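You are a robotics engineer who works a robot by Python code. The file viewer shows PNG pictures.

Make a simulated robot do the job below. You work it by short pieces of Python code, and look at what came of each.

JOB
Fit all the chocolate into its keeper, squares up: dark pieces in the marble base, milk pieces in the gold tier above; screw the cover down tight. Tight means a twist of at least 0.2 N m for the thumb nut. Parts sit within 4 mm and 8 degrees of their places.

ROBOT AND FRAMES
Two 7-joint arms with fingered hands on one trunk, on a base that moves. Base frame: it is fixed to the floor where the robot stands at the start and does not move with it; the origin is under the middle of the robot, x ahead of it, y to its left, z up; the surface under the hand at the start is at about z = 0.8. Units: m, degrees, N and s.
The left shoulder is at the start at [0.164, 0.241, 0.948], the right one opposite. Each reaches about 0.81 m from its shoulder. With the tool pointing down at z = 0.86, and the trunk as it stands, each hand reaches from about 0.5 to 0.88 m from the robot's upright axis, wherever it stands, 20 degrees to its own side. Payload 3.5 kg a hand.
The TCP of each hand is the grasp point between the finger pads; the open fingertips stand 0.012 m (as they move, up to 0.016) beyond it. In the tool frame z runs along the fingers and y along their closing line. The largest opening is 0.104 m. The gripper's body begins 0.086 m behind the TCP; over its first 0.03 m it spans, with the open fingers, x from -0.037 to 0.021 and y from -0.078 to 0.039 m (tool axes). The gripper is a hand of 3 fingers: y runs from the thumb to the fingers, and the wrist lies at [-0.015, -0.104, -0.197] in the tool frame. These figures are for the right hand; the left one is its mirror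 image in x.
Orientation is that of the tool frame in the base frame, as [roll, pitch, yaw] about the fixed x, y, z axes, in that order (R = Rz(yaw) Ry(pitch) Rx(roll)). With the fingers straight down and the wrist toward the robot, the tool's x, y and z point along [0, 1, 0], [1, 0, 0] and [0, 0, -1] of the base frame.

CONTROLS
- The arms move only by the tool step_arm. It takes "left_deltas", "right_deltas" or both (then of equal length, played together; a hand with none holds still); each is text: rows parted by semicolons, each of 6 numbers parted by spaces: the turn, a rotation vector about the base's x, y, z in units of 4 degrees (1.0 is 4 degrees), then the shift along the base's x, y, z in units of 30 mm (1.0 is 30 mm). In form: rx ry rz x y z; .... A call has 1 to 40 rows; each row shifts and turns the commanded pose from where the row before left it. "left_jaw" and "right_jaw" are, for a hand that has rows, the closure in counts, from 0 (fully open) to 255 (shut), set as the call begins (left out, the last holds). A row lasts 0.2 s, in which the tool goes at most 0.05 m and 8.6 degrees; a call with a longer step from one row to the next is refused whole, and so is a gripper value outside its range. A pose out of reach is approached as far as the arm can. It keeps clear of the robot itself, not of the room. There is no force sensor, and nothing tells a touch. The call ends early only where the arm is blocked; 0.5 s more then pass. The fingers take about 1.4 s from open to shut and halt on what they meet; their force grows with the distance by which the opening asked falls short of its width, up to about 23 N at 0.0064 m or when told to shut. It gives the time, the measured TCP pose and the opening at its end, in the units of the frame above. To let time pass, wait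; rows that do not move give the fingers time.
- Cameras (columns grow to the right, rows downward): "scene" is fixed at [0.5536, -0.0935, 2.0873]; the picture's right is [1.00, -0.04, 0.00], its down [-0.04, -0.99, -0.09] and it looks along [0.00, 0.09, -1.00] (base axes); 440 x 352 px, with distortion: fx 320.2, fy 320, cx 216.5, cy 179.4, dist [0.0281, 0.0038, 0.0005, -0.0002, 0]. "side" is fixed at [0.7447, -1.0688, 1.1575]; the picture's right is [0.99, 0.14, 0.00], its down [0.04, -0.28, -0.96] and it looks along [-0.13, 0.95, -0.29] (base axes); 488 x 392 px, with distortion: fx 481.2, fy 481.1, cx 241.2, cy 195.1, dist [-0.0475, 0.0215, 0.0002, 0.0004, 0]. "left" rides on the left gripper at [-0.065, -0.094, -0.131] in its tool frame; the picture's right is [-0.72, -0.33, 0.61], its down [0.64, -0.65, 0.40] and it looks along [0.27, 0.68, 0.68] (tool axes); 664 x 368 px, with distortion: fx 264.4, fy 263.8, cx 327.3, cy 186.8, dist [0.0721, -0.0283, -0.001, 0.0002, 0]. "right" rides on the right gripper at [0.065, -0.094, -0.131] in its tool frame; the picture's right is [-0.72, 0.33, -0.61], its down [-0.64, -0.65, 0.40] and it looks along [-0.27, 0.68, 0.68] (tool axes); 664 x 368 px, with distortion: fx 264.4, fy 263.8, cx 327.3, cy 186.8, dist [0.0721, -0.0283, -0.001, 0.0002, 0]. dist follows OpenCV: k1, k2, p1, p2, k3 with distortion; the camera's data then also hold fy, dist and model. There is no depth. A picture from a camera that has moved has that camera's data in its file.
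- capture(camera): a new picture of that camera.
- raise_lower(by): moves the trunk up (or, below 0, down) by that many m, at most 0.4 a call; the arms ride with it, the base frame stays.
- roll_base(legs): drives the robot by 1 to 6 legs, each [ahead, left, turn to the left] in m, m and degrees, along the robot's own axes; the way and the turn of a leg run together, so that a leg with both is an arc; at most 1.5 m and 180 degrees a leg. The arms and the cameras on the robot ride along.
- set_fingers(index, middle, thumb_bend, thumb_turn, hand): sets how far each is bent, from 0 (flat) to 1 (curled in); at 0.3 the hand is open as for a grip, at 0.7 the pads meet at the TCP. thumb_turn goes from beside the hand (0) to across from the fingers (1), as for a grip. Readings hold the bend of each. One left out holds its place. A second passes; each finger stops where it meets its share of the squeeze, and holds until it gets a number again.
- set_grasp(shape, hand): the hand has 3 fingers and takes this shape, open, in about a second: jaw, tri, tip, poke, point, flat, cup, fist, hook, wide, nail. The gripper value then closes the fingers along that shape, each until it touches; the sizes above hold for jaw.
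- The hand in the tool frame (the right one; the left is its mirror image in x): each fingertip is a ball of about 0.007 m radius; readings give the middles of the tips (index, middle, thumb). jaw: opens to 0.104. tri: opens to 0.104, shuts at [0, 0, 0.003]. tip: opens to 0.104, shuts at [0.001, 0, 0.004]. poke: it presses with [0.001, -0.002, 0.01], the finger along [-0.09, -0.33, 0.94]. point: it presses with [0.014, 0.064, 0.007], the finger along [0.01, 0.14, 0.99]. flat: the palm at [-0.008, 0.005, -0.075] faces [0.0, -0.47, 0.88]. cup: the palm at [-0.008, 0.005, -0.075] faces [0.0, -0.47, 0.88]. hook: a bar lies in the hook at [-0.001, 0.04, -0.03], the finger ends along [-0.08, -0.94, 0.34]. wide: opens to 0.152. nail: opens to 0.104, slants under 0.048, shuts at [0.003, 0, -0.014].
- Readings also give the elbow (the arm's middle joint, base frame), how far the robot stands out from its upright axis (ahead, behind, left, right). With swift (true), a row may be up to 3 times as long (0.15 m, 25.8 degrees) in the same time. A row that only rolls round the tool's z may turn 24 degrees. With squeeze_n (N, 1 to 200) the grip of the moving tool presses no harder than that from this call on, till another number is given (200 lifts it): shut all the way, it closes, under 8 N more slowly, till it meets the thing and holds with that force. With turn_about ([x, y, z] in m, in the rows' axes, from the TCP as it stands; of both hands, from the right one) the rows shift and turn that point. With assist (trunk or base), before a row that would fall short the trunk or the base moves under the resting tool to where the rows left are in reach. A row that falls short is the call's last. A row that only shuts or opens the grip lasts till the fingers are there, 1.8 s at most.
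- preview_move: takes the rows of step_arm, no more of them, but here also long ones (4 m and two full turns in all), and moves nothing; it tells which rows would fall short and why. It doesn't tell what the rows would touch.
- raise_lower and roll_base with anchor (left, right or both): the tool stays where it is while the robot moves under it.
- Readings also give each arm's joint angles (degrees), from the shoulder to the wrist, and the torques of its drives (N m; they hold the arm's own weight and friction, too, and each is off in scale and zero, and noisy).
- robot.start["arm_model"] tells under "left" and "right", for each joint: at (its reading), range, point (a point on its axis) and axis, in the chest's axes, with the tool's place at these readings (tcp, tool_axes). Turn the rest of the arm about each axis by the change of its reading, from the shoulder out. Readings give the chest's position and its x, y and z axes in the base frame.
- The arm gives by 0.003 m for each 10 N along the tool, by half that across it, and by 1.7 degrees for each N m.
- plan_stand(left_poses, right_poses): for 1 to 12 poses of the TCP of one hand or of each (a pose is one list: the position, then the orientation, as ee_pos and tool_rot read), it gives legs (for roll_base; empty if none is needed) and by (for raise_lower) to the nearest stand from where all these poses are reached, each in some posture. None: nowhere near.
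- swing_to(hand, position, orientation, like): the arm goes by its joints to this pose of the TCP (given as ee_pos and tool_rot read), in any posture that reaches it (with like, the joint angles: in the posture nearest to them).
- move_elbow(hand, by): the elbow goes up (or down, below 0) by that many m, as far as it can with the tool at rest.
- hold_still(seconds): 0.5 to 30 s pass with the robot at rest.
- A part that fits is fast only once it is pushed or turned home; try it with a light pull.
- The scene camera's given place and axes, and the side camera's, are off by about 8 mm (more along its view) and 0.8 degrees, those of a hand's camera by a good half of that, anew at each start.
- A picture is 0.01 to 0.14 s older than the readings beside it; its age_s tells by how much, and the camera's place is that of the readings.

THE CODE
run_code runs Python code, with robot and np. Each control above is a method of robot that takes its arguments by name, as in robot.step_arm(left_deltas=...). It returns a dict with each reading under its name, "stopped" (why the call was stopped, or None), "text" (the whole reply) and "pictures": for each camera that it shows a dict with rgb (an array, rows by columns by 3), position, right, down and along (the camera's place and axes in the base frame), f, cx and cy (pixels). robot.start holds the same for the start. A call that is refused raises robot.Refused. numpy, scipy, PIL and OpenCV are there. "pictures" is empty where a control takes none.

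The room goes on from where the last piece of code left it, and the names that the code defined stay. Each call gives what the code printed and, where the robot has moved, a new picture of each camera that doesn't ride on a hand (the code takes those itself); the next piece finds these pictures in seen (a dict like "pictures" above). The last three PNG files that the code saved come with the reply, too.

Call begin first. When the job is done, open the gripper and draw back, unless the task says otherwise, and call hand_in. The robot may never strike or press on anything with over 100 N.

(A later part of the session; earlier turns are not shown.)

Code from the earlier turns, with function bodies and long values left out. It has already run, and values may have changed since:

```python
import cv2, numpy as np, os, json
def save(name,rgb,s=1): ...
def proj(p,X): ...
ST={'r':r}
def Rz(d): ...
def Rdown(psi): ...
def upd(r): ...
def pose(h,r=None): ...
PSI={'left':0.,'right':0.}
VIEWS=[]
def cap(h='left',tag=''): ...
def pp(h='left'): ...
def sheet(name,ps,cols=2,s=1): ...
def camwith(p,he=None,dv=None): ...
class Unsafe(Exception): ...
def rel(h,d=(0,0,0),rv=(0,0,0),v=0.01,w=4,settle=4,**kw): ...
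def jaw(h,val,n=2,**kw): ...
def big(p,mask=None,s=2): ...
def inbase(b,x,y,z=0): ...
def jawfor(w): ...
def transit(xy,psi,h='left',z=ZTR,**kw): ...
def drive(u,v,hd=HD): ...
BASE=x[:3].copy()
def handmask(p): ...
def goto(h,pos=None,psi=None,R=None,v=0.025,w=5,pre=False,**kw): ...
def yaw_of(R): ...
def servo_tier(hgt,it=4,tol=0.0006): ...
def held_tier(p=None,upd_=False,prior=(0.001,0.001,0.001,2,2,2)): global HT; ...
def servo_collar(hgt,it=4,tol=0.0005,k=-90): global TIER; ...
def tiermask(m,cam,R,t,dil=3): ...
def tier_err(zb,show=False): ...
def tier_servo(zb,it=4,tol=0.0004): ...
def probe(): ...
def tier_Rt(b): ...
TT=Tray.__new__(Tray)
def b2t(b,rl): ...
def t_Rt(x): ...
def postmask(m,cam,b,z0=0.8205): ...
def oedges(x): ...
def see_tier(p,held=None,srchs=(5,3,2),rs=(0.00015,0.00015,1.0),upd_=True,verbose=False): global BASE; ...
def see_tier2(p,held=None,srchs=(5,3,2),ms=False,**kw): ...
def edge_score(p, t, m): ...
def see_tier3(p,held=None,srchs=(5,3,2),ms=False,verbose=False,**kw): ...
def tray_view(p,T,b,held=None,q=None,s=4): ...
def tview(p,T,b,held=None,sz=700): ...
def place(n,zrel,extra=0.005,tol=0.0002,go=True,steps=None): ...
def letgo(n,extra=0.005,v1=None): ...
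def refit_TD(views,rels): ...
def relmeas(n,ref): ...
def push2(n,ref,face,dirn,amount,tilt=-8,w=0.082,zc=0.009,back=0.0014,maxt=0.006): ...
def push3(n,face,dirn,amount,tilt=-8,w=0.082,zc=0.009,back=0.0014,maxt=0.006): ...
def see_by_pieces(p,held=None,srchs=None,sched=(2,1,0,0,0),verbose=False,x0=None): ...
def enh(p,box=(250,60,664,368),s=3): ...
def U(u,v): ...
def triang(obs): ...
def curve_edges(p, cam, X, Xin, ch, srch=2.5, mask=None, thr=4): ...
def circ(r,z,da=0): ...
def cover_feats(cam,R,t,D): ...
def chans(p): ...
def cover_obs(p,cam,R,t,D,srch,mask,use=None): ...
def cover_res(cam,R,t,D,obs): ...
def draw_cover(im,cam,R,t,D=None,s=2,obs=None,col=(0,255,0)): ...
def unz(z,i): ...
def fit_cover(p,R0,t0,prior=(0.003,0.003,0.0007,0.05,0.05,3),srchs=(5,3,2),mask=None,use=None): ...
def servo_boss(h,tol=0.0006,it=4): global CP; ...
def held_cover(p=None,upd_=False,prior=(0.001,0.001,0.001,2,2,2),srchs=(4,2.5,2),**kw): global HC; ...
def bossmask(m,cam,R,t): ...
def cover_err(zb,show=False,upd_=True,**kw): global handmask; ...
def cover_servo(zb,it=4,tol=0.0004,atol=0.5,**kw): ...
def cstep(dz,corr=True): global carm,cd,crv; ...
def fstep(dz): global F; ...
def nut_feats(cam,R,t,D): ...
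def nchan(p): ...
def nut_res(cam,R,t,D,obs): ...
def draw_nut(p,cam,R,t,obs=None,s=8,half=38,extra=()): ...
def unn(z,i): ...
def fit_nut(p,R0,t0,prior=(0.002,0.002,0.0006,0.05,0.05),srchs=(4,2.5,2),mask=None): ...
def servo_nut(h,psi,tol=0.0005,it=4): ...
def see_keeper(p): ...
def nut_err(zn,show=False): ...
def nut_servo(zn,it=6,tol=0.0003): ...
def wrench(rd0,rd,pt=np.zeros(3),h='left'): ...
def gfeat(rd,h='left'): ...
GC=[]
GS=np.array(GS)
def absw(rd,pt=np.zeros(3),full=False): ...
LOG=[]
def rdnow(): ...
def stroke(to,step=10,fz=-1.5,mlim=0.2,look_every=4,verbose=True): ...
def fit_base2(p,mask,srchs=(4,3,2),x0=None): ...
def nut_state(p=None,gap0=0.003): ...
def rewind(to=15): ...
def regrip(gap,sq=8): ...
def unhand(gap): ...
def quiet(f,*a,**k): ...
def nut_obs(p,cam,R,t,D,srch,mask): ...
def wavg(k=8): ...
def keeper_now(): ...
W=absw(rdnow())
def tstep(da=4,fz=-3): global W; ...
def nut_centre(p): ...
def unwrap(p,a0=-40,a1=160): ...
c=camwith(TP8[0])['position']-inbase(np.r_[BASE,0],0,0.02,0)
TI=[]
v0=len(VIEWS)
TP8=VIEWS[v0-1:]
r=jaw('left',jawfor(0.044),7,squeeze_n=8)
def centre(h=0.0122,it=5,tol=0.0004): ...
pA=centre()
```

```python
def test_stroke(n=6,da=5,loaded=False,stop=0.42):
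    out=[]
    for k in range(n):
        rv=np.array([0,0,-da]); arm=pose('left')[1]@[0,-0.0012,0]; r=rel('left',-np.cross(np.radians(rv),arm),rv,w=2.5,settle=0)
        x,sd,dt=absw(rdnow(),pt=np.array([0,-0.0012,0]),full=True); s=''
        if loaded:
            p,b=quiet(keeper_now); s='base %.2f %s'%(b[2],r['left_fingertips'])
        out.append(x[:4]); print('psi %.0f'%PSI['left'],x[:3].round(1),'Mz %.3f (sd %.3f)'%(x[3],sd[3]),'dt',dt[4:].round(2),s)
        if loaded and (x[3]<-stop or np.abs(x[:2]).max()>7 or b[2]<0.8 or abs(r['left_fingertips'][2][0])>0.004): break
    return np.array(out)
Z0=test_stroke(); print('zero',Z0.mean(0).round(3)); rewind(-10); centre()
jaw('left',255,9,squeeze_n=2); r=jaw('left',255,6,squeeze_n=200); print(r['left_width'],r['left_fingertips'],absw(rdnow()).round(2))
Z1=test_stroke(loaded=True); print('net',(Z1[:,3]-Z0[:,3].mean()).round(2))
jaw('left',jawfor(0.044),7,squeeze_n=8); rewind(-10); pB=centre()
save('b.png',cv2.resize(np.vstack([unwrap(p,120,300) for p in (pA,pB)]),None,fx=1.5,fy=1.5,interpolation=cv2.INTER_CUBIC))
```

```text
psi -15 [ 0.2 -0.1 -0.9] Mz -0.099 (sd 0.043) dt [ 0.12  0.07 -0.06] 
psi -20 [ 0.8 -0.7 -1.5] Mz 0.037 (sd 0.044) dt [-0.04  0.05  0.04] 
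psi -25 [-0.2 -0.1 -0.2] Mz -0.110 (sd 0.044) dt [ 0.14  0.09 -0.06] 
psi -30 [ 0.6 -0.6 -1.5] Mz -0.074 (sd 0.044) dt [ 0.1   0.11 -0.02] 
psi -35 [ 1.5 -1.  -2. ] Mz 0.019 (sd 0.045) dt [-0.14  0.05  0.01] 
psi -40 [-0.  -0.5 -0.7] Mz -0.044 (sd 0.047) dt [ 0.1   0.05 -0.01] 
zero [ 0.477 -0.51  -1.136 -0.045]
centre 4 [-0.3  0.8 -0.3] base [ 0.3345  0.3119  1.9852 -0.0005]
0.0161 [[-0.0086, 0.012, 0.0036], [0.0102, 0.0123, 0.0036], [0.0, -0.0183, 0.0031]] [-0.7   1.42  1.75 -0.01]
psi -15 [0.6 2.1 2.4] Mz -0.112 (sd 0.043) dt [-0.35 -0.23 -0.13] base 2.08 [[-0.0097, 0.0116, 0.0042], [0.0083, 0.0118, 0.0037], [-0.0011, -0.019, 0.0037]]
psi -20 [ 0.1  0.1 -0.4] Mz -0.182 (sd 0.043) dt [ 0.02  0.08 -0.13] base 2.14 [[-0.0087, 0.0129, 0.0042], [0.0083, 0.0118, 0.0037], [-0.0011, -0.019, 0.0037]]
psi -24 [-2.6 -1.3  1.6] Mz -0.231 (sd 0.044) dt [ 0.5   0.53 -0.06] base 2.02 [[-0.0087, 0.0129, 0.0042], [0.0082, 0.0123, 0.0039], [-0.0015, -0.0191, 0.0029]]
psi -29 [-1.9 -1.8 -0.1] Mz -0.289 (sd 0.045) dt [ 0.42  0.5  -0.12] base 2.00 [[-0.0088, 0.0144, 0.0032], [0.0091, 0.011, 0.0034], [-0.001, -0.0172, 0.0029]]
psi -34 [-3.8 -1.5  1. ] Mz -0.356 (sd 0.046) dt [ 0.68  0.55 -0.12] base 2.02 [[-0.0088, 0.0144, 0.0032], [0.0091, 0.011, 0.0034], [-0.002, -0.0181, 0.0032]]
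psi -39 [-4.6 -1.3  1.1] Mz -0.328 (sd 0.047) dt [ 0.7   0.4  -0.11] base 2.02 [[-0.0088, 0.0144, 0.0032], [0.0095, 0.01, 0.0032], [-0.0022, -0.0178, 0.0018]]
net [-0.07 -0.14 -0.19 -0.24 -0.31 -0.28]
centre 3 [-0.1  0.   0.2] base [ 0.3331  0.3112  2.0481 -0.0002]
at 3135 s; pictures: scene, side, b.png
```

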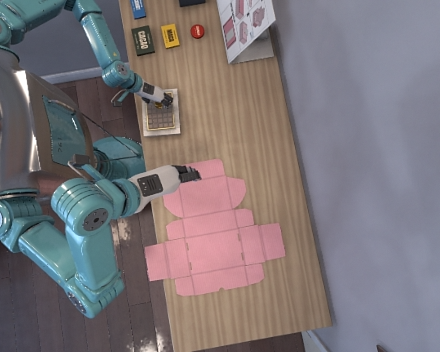

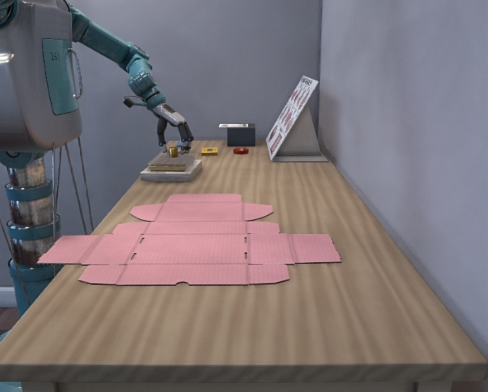

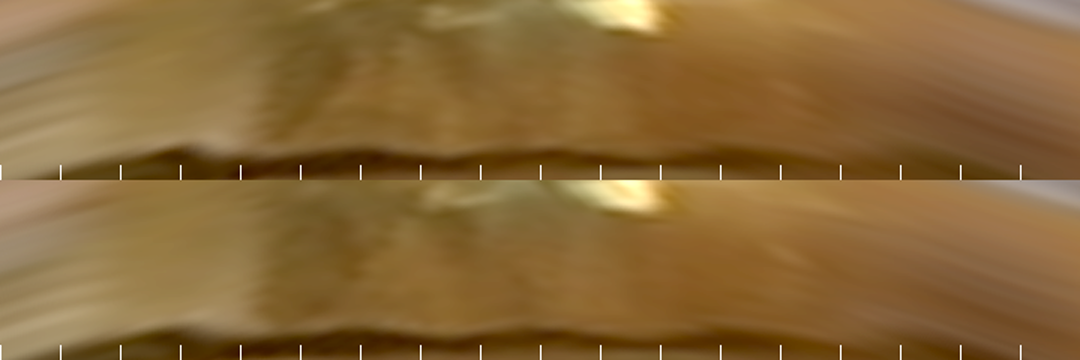

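```python
def rows6(rd):
    f,(p,R,ax,pts)=gfeat(rd); dt=np.array(rd['left_joint torques'])-np.array([a@c for a,c in zip(f,GC)]); S=inbase(np.r_[BASE,0],0,0.02,0.869)
    X=p+R@[0,-0.0012,0.004]; A=np.c_[np.cross(ax,X-pts)@R,ax@R]; return A/GS[:,None],dt/GS   # wrench in tool axes at the grip
def solve6(rds):
    AB=[rows6(r) for r in rds]; A=np.vstack([a for a,b in AB]); y=np.concatenate([b for a,b in AB]); x=np.linalg.lstsq(A,y,rcond=None)[0]; sd=np.sqrt(np.diag(np.linalg.inv(A.T@A))); return x.round(2),sd.round(2)
allrd=[]; last=None
for v in VIEWS[-60:]:
    rd=v['rd']
    if rd['left_joint torques']!=last: allrd.append(rd); last=rd['left_joint torques']
for rd in allrd:
    if rd['left_width']<0.02: print(rd['left_width'],round(rd['left_tool_rot'][2]-90) if 'left_tool_rot' in rd else '',*solve6([rd]))
ld=[rd for rd in allrd if rd['left_width']<0.02]; print('last three of the check stroke',solve6(ld[-3:])); print('last of the first tightening',solve6(ld[-11:-7])); print('open',solve6([rd for rd in allrd if rd['left_width']>0.03][-10:]))
```

```text
0.0168 -55 [-0.97  1.19  2.95 -0.26  0.32 -0.15] [0.75 1.24 0.89 0.21 0.2  0.13]
0.0135 -58 [ 0.94  2.27  3.24  0.04 -0.47  0.41] [0.8  1.21 0.91 0.2  0.22 0.14]
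0.0143 -62 [ 0.25  3.17  1.87 -0.16 -0.46  0.35] [0.87 1.18 0.94 0.19 0.24 0.16]
0.0139 -66 [ 0.67  2.68  1.54 -0.14 -0.6   0.52] [0.92 1.14 0.94 0.19 0.24 0.16]
0.0137 -70 [-0.06  1.41  0.81 -0.36 -0.88  0.71] [0.97 1.09 0.93 0.2  0.24 0.15]
0.0137 -74 [-1.34  0.35  0.38 -0.37 -0.49  0.46] [1.01 1.03 0.91 0.19 0.23 0.14]
0.0143 -78 [-3.57  1.41  4.01 -0.18 -0.02  0.11] [1.07 0.98 0.89 0.19 0.24 0.14]
0.0143 -83 [-3.89  0.92  1.25 -0.15 -0.19  0.29] [1.13 0.91 0.89 0.18 0.25 0.14]
0.0139 -86 [ 0.67  1.06  4.84  0.3  -0.38  0.34] [1.19 0.85 0.87 0.17 0.26 0.14]
0.0135 -94 [-3.41 -0.45  3.29  0.65  0.04  0.11] [1.3  0.72 0.87 0.16 0.27 0.15]
0.014 -102 [ 1.26 -2.76  3.88 -0.08 -0.58  0.56] [1.39 0.62 0.86 0.15 0.29 0.15]
0.0141 -110 [ 0.72  0.41  5.24  0.54 -0.51  0.51] [1.46 0.57 0.86 0.16 0.31 0.15]
0.0134 -118 [-1.24 -0.37  4.5   0.07 -0.67  0.66] [1.5  0.59 0.87 0.18 0.31 0.16]
0.0134 -126 [-3.4  -2.27  1.38  0.13 -0.64  0.68] [1.51 0.69 0.87 0.21 0.32 0.15]
0.0124 -135 [-5.11 -3.39  2.64  0.08 -0.62  0.56] [1.5  0.84 0.89 0.25 0.31 0.15]
0.0152 -15 [ 3.19  0.27 -2.8   0.14 -0.25  0.23] [0.99 1.11 0.77 0.21 0.2  0.1 ]
0.0147 -20 [ 1.45 -0.02  0.01  0.06 -0.31  0.33] [0.9  1.17 0.78 0.22 0.18 0.1 ]
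0.0141 -24 [ 0.36 -1.83 -2.33  0.17 -0.66  0.56] [0.83 1.21 0.79 0.22 0.17 0.09]
0.0146 -29 [-0.91 -0.65 -0.14  0.11 -0.41  0.5 ] [0.75 1.25 0.81 0.23 0.16 0.09]
0.0147 -34 [-0.33 -2.87 -1.41  0.   -0.82  0.76] [0.7  1.27 0.83 0.23 0.15 0.09]
0.0151 -39 [-2.11 -1.95 -1.01  0.21 -0.51  0.61] [0.67 1.27 0.85 0.23 0.15 0.1 ]
last three of the check stroke (array([-1.33, -1.47, -0.57,  0.12, -0.51,  0.57]), array([0.4 , 0.72, 0.48, 0.13, 0.09, 0.05]))
last of the first tightening (array([ 0.34, -1.71,  4.28, -0.06, -0.8 ,  0.72]), array([0.68, 0.29, 0.41, 0.08, 0.14, 0.07]))
open (array([-0.26,  0.41, -0.  ,  0.1 ,  0.05, -0.02]), array([0.34, 0.33, 0.24, 0.06, 0.07, 0.03]))
at 3135 s; pictures: none, as the robot has not moved
```

```python
L=np.array([l for l in LOG if l[0]<=1480]); Ft=np.array([Rdown(l[1]).T@l[2:5] for l in L]); A=np.c_[Ft,np.ones(len(L))]
c=np.linalg.lstsq(A,L[:,5],rcond=None)[0]; print('Mz per N (tool x,y,z), offset',c.round(4),'rms',(L[:,5]-A@c).std().round(3),len(L))
for ps,w in zip((-15,-20,-24,-29,-34,-39),Z1):
    f=Rdown(ps).T@w[:3]; print(ps,f.round(1),'corrected twist %.2f'%(-(w[3]-np.r_[f,1]@c)))
for ps,w in ((-102,(-0.7,3.3,-2.7,-0.272)),(-110,(-0.9,1.8,-5.2,-0.27)),(-118,(-3.4,2.7,-3.6,-0.34)),(-126,(-3.5,5.9,-0.8,-0.371))):
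    f=Rdown(ps).T@w[:3]; print(ps,f.round(1),'corrected twist %.2f'%(-(w[3]-np.r_[f,1]@c)))
print((rows6(ld[-1])[0]*GS[:,None]).round(3))
```

```text
Mz per N (tool x,y,z), offset [ 0.013  -0.0004  0.0015 -0.0006] rms 0.044 148
-15 [ 2.2  0.  -2.4] corrected twist 0.14
-20 [0.2 0.1 0.4] corrected twist 0.18
-24 [-2.3 -1.9 -1.6] corrected twist 0.20
-29 [-2.5 -0.8  0.1] corrected twist 0.26
-34 [-3.4 -2.3 -1. ] corrected twist 0.31
-39 [-3.9 -2.7 -1.1] corrected twist 0.28
-102 [-1.4 -3.1  2.7] corrected twist 0.26
-110 [-1.5 -1.4  5.2] corrected twist 0.26
-118 [-4.3 -0.8  3.6] corrected twist 0.29
-126 [-6.3 -2.7  0.8] corrected twist 0.29
[[ 0.305  0.272 -0.35  -0.662  0.749  0.005]
 [ 0.398 -0.303  0.044  0.316  0.285 -0.905]
 [ 0.165  0.334 -0.332 -0.943  0.2   -0.267]
 [-0.432  0.028 -0.16  -0.331 -0.48   0.812]
 [-0.136 -0.07   0.026  0.372 -0.858 -0.355]
 [-0.138  0.152 -0.088 -0.785 -0.495  0.373]
 [-0.039  0.012 -0.009 -0.    -0.602 -0.799]]
at 3135 s; pictures: none, as the robot has not moved
```

```python
jaw('left',255,9,squeeze_n=2); r=jaw('left',255,6,squeeze_n=200); print(r['left_width'],absw(rdnow()).round(2))
for da,w_ in ((22,5.5),(6,3),(5,2.5)):
    rv=np.array([0,0,-da]); Rt_=pose('left')[1]; r=rel('left',-np.cross(np.radians(rv),Rt_@[0,-0.0012,0]),rv,w=w_,settle=0)
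    x=absw(rdnow(),pt=np.array([0,-0.0012,0])); f=Rt_.T@x[:3]; p,b=quiet(keeper_now); print(round(PSI['left']),x[:3].round(1),'twist %.2f corrected %.2f'%(-x[3],-(x[3]-np.r_[f,1]@c)),'base',b.round(4),r['left_fingertips'])
    if abs(r['left_fingertips'][2][0])>0.004 or np.abs(x[:2]).max()>7 or -x[3]>0.45 or b[2]<0.8: break
jaw('left',jawfor(0.044),7,squeeze_n=8); rewind(-10); pC=centre()
save('b.png',cv2.resize(np.vstack([unwrap(p,120,300) for p in (pA,pB,pC)]),None,fx=1.5,fy=1.5,interpolation=cv2.INTER_CUBIC))
```

```text
0.0172 [1.77 0.76 1.59 0.05]
-32 [ 0.1 -3.9 -0.8] twist 0.24 corrected 0.19 base [0.3348 0.312  1.9905 0.0001] [[-0.0076, 0.0139, 0.0032], [0.0101, 0.0102, 0.0032], [-0.0038, -0.019, 0.0029]]
-37 [-1.3 -3.3  2.7] twist 0.23 corrected 0.18 base [ 0.3341  0.3112  2.0624 -0.0003] [[-0.0081, 0.0152, 0.0029], [0.0101, 0.0102, 0.0032], [-0.0049, -0.0175, 0.0023]]
centre 2 [-0.1  0.3  0.1] base [0.3352 0.3117 2.1808 0.0003]
at 3148 s; pictures: scene, side, b.png
```

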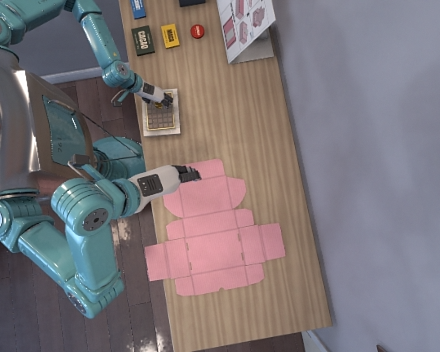

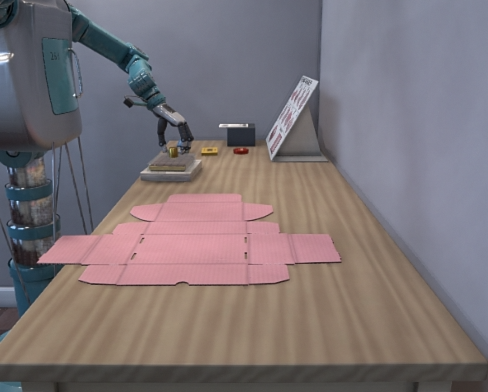

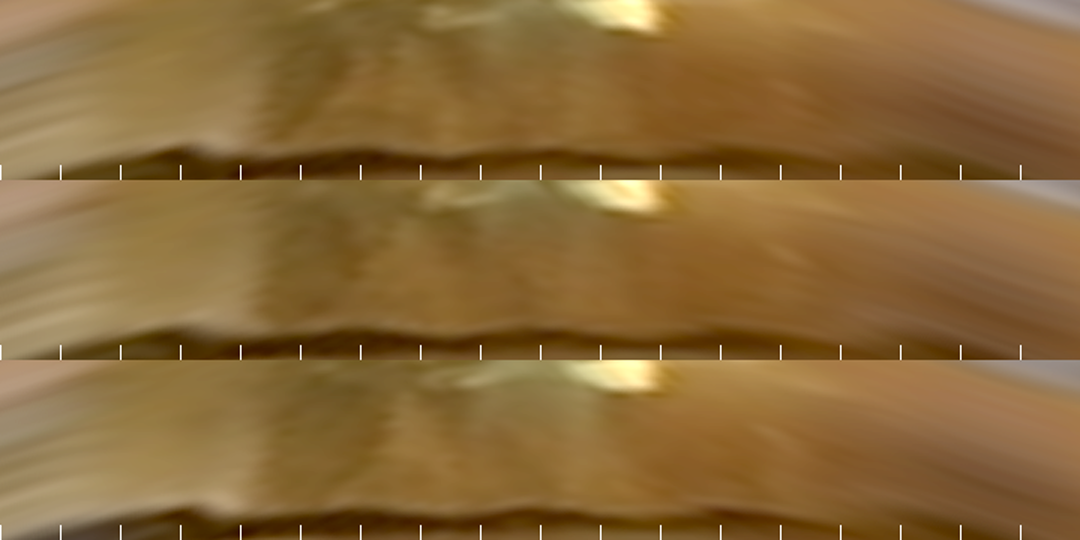

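```python
def hard_stroke(n=14,da=3.5,lead=0.0008):
    rewind(5); centre(h=0.0125); rel('left',pose('left')[1]@[lead,0,0],v=0.001,settle=2)
    jaw('left',255,9,squeeze_n=2); r=jaw('left',255,6,squeeze_n=200); print(r['left_width'],r['left_fingertips'],absw(rdnow()).round(2)); out=[]; sh=0
    for k in range(n):
        p=cap(); cm,S,b=nut_centre(p); nt=cm['TR'].T@(S-cm['TP']); th=ST['r']['left_fingertips'][2][0]; e=th-nt[0]   # thumb lead over the axis
        if b[2]<0.8 or abs(e)>0.0055: print('stop',b,e); break
        dx=float(np.clip((lead-e)*0.35,-0.0005,0.0005)); dy=float(np.clip((nt[1]+0.0012)*0.25,-0.0003,0.0003)); rv=np.array([0,0,-da]); Rt_=cm['TR']
        r=rel('left',Rt_@[dx,dy,0]-np.cross(np.radians(rv),Rt_@[nt[0],nt[1],0]),rv,w=1.8,settle=0)
        x,sd,dt=absw(rdnow(),pt=np.array([nt[0],nt[1],0]),full=True); f=pose('left')[1].T@x[:3]; tw=-(x[3]-np.r_[f,1]@c); out.append(tw)
        print('psi %.0f nut at'%PSI['left'],(nt[:2]*1000).round(1),'lead %.1f'%(e*1000),'F tool',f.round(1),'twist %.2f corr %.2f'%(-x[3],tw),'dt7 %.2f'%dt[6],'base %.2f'%b[2],[round(t_[1]*1000) for t_ in r['left_fingertips']])
        if np.abs(x[:2]).max()>7 or tw>0.48: break
    jaw('left',jawfor(0.044),7,squeeze_n=8); return np.array(out)
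tw=hard_stroke(); print('plateau',tw[-6:].mean().round(3))
if PSI['left']<-11: rewind(-10)
pD=centre(); save('b.png',cv2.resize(np.vstack([unwrap(p,120,300) for p in (pA,pC,pD)]),None,fx=1.5,fy=1.5,interpolation=cv2.INTER_CUBIC))
```

```text
centre 1 [ 0.3 -0.1  0.1] base [ 0.3353  0.3118  2.0814 -0.0002]
0.0151 [[-0.0082, 0.0146, 0.0044], [0.0087, 0.0139, 0.0041], [-0.0001, -0.0176, 0.0026]] [1.8  1.69 2.68 0.04]
psi 2 nut at [-0.3  0. ] lead 0.2 F tool [ 1.4  2.7 -3.2] twist 0.11 corr 0.12 dt7 -0.06 base 2.08 [15, 14, -17]
psi -2 nut at [-0.8  0.2] lead -0.3 F tool [ 0.9  2.5 -3.6] twist 0.06 corr 0.06 dt7 -0.00 base 2.08 [15, 13, -17]
psi -5 nut at [-1.   0.1] lead -1.0 F tool [ 2.9  3.7 -3.5] twist 0.16 corr 0.19 dt7 -0.14 base 2.08 [15, 13, -17]
psi -9 nut at [-1.6 -0.1] lead -1.4 F tool [ 3.6  5.2 -2. ] twist 0.21 corr 0.25 dt7 -0.21 base 2.07 [15, 13, -17]
psi -12 nut at [-1.5 -0.2] lead -1.5 F tool [ 6.   4.8 -3.8] twist 0.17 corr 0.24 dt7 -0.26 base 1.80 [15, 13, -18]
psi -15 nut at [-1.3 -0.4] lead -2.7 F tool [ 6.3  7.9 -3. ] twist 0.31 corr 0.39 dt7 -0.36 base 1.90 [15, 12, -18]
plateau 0.21
centre 4 [-0.4  1.1 -0.3] base [ 0.334   0.311   2.0969 -0.0003]
at 3167 s; pictures: scene, side, b.png
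```

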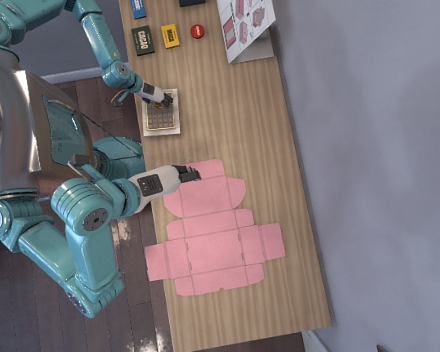

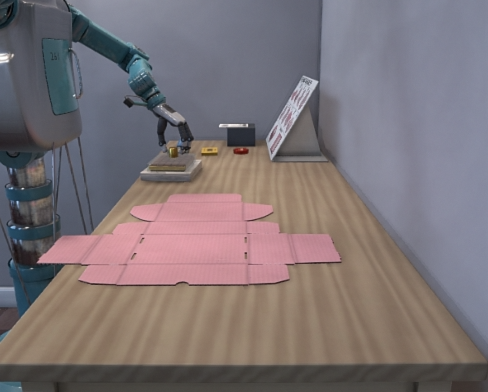

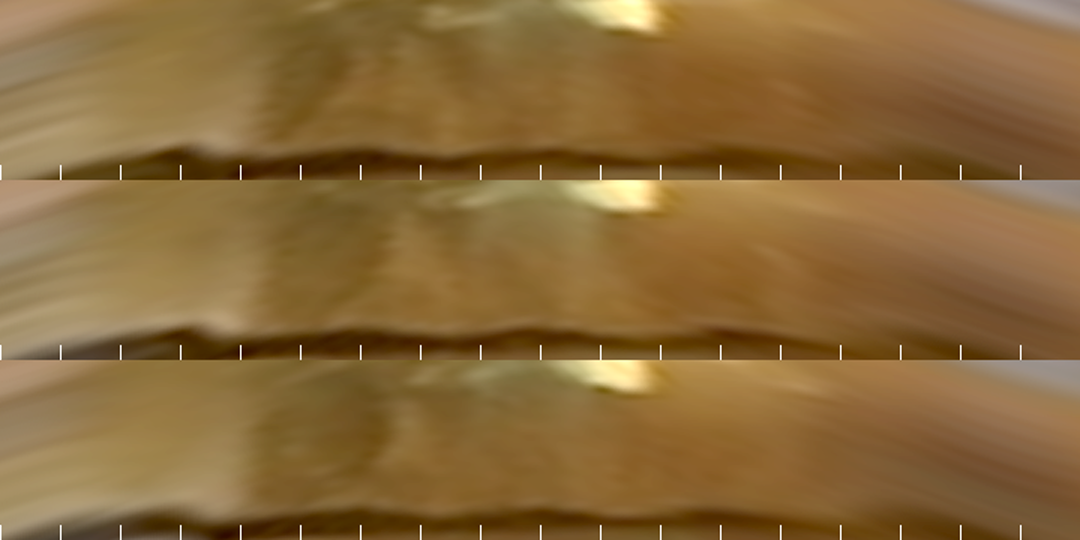

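```python
rel('left',(0,0,0.015),v=0.004,settle=1); rel('left',(0,0,0.045),v=0.012,settle=1); jaw('left',0,5)
ims=[]
for a in (-10,-85,-150):
    cc=np.r_[BASE[:2],0]+Rdown(a)@[0.05,0.015,0]; transit(cc,a,z=0.925); p=cap(); cm,S,b=nut_centre(p)
    R,t,x,n2,e2=fit_cover(p,Rz(b[2]),inbase(b,0,0.02,0.8266+b[3]),(0.002,0.002,0.002,1,1,2),(3,2,2),use=(1,3,4,5,6)); print(b.round(4),'cover off',x.round(2),n2,round(e2,2))
    im=big(p,s=2)[136:,560:1260]; ims.append((255*(im/255.)**0.85).astype(np.uint8))
sheet('s.png',[cv2.resize(i,(600,514),interpolation=cv2.INTER_AREA) for i in ims],3)
s=robot.capture(camera='side')['pictures']['side']['rgb']; save('b.png',cv2.resize(s[125:195,125:235],None,fx=9,fy=9,interpolation=cv2.INTER_CUBIC))
```

```text
Traceback (most recent call last):
  File "code57", line 10, in handmask
    if h!='left' or y>0.048 or rd['left_shape'] not in('tri','jaw','tip'): return cv2.dilate(_hm(p),np.ones((9,9),np.uint8))
                                                                                             ~~~^^^
  File "code57", line 10, in handmask
    if h!='left' or y>0.048 or rd['left_shape'] not in('tri','jaw','tip'): return cv2.dilate(_hm(p),np.ones((9,9),np.uint8))
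                                                                                             ~~~^^^
  File "code57", line 10, in handmask
    if h!='left' or y>0.048 or rd['left_shape'] not in('tri','jaw','tip'): return cv2.dilate(_hm(p),np.ones((9,9),np.uint8))
                                                                                             ~~~^^^
RecursionError: maximum recursion depth exceeded
at 3177 s; pictures: scene, side
```

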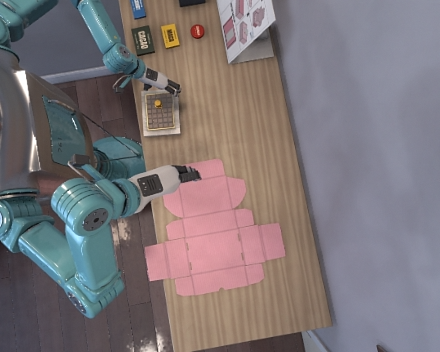

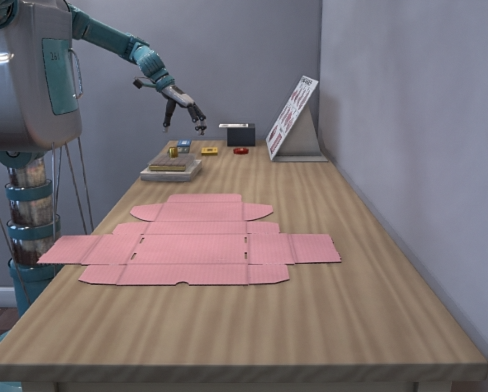

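```python
jaw('left',jawfor(0.05),5); ims=[]
for a in (-10,-85,-150):
    cc=np.r_[BASE[:2],0]+Rdown(a)@[0.05,0.015,0]; transit(cc,a,z=0.925); p=cap(); cm,S,b=nut_centre(p)
    R,t,x,n2,e2=fit_cover(p,Rz(b[2]),inbase(b,0,0.02,0.8266+b[3]),(0.002,0.002,0.002,1,1,2),(3,2,2),use=(1,3,4,5,6)); print(b.round(4),'cover off',x.round(2),n2,round(e2,2))
    im=big(p,s=2)[136:,560:1260]; ims.append((255*(im/255.)**0.85).astype(np.uint8))
sheet('s.png',[cv2.resize(i,(600,514),interpolation=cv2.INTER_AREA) for i in ims],3)
s=robot.capture(camera='side')['pictures']['side']['rgb']; save('b.png',cv2.resize(s[125:195,125:235],None,fx=9,fy=9,interpolation=cv2.INTER_CUBIC))
```

```text
[ 0.3342  0.3112  2.1028 -0.0001] cover off [-0.43  0.14  0.73  1.31  0.07  1.01] [0, 16, 0, 3, 36, 1, 23] 0.08
[ 0.3341  0.3112  2.0521 -0.0005] cover off [-0.63 -0.08 -0.68  0.81 -0.86  0.74] [0, 10, 0, 36, 30, 17, 26] 0.12
[0.3346 0.3107 2.0234 0.0003] cover off [-0.89  0.01  1.72 -0.13 -0.55  0.35] [0, 6, 0, 26, 36, 34, 35] 0.21
at 3191 s; pictures: scene, side, s.png, b.png
```

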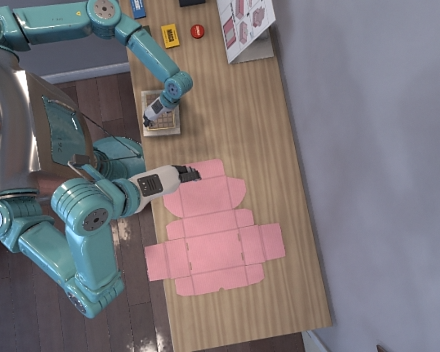

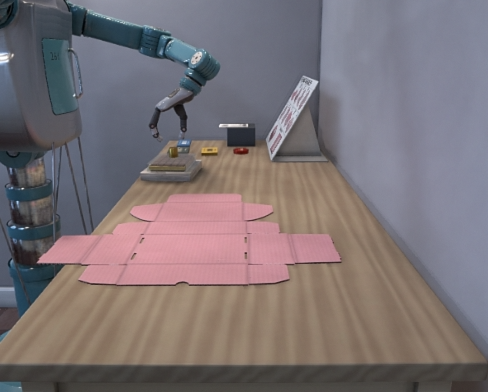

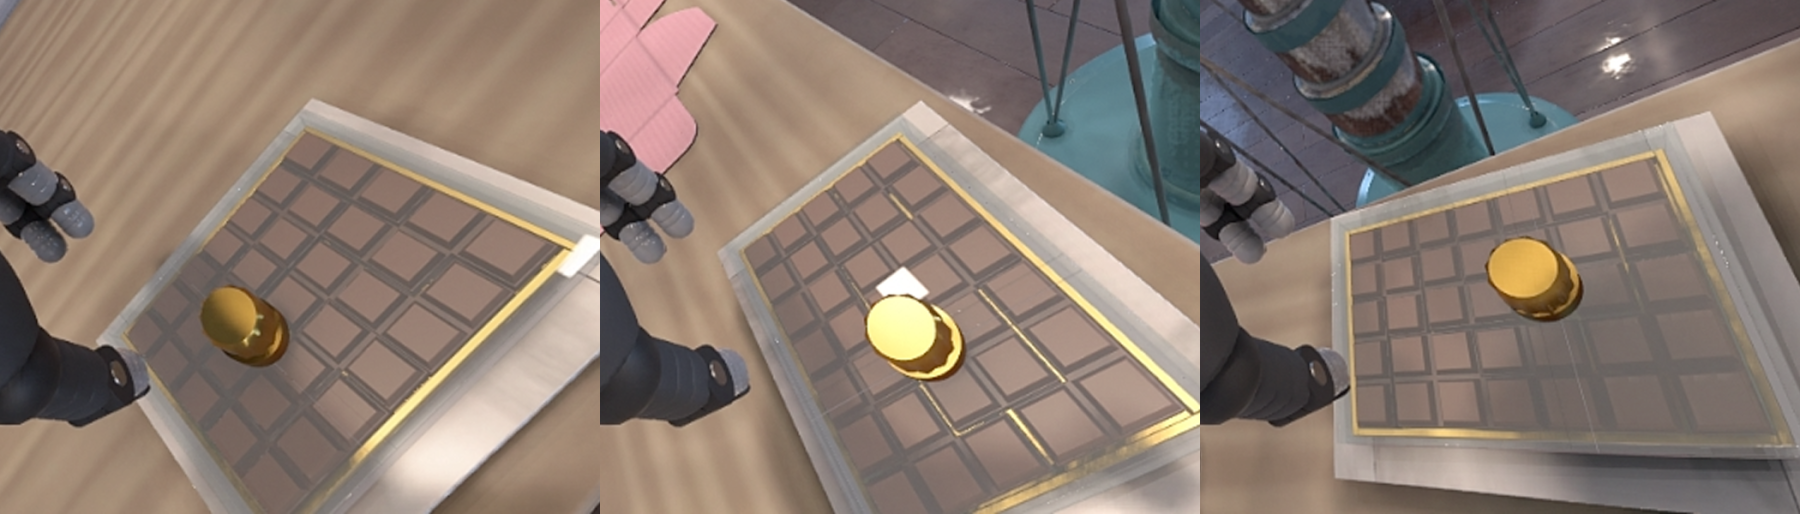

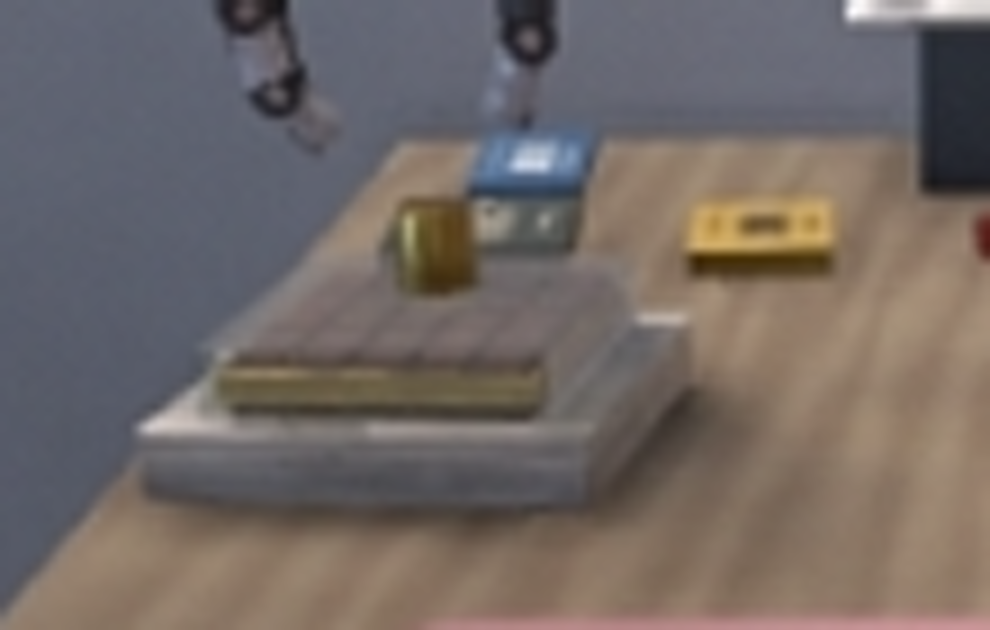

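```python
goto('left',(0.36,0.33,1.03),-60,v=0.02,left_jaw=0); drive(-0.2,0.10); upd(robot.hold_still(seconds=2)); pp()
a0=robot.start['pictures']['scene']['rgb']; a1=robot.capture(camera='scene')['pictures']['scene']['rgb']
save('a.png',np.hstack([cv2.resize(a[0:320,110:340],None,fx=3,fy=3,interpolation=cv2.INTER_CUBIC) for a in (a0,a1)]))
s0=robot.start['pictures']['side']['rgb']; s1=robot.capture(camera='side')['pictures']['side']['rgb']
save('b.png',np.vstack([cv2.resize(a[60:300,20:420],None,fx=2.4,fy=2.4,interpolation=cv2.INTER_CUBIC) for a in (s0,s1)]))
```

```text
stand [-0.1985  0.0998] 7.3
3200.4 [0.1963, 0.2523, 1.0304] [-179.9, 0.0, 28.1] [91.7, 52.4, -96.2, 115.9, 89.3, -46.5, -7.4] 0.0978
at 3203 s; pictures: scene, side, a.png, b.png
```

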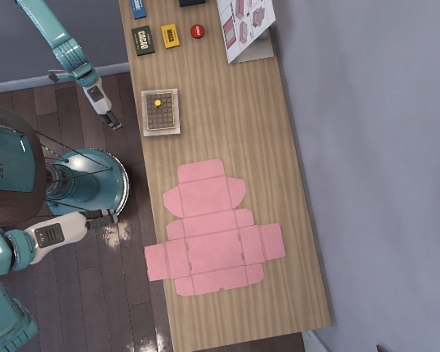

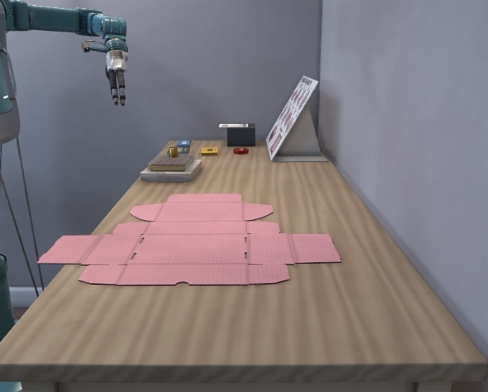

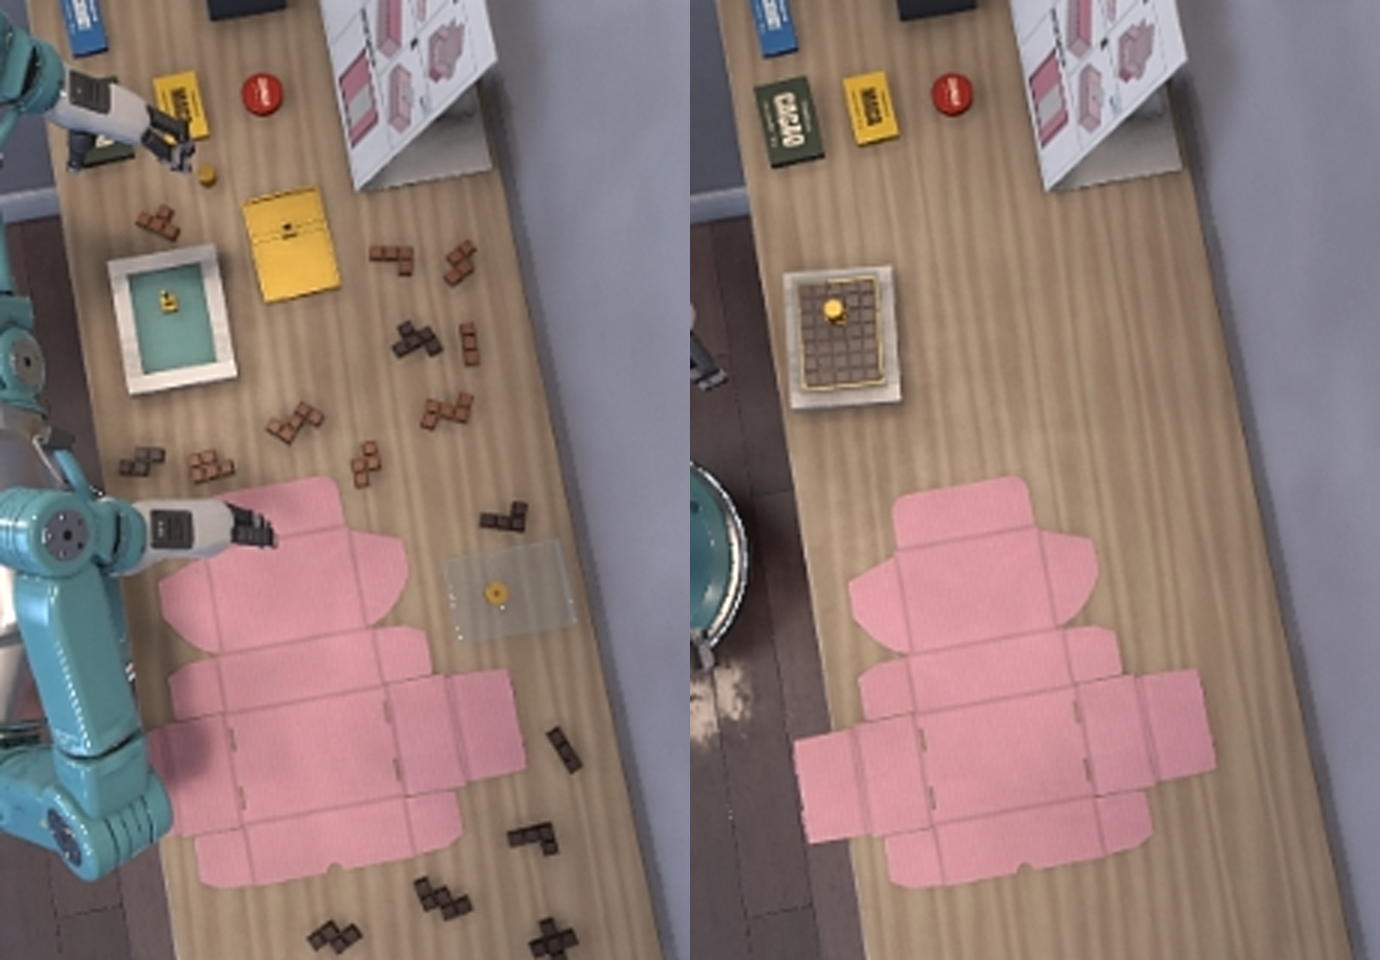

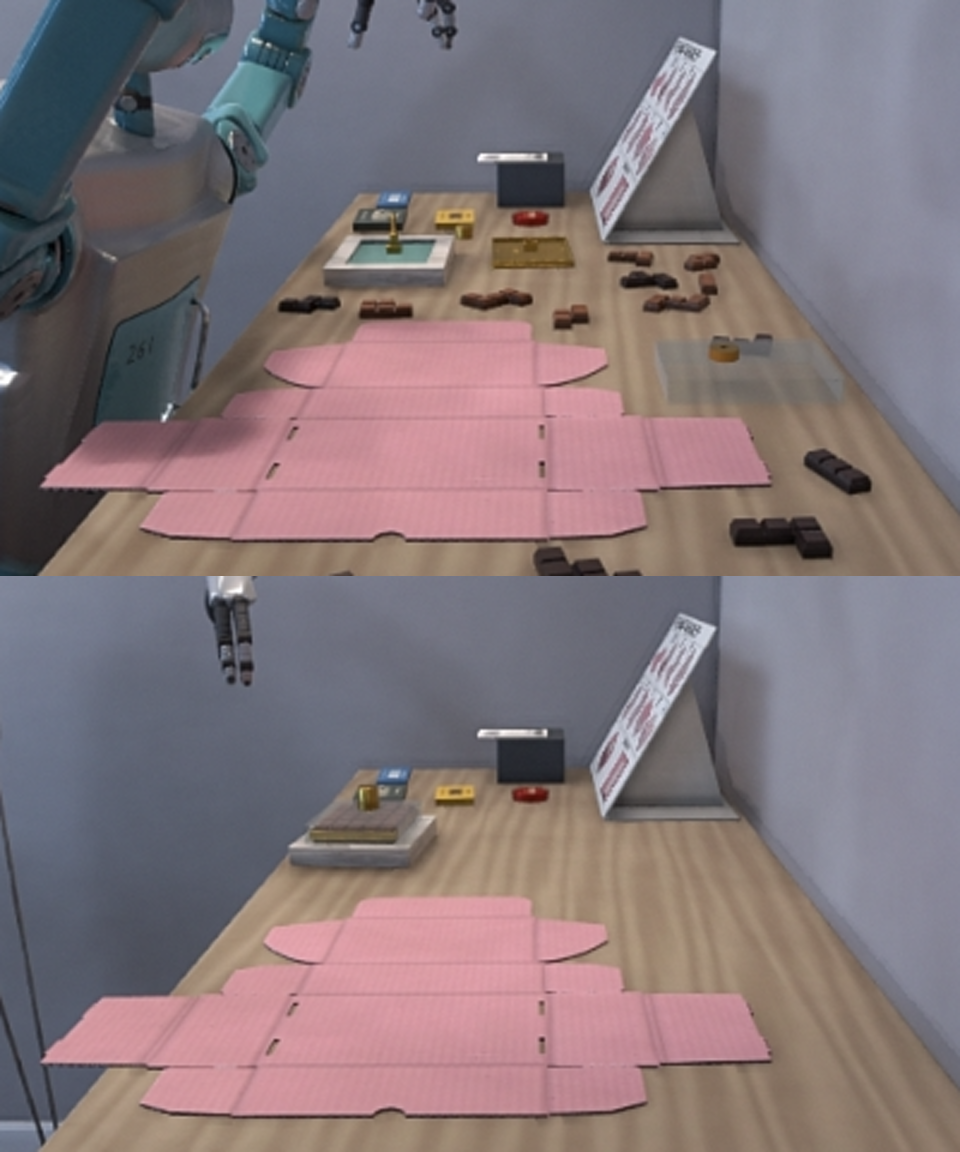

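Request:
hand_in()

```text
Handed in.
```

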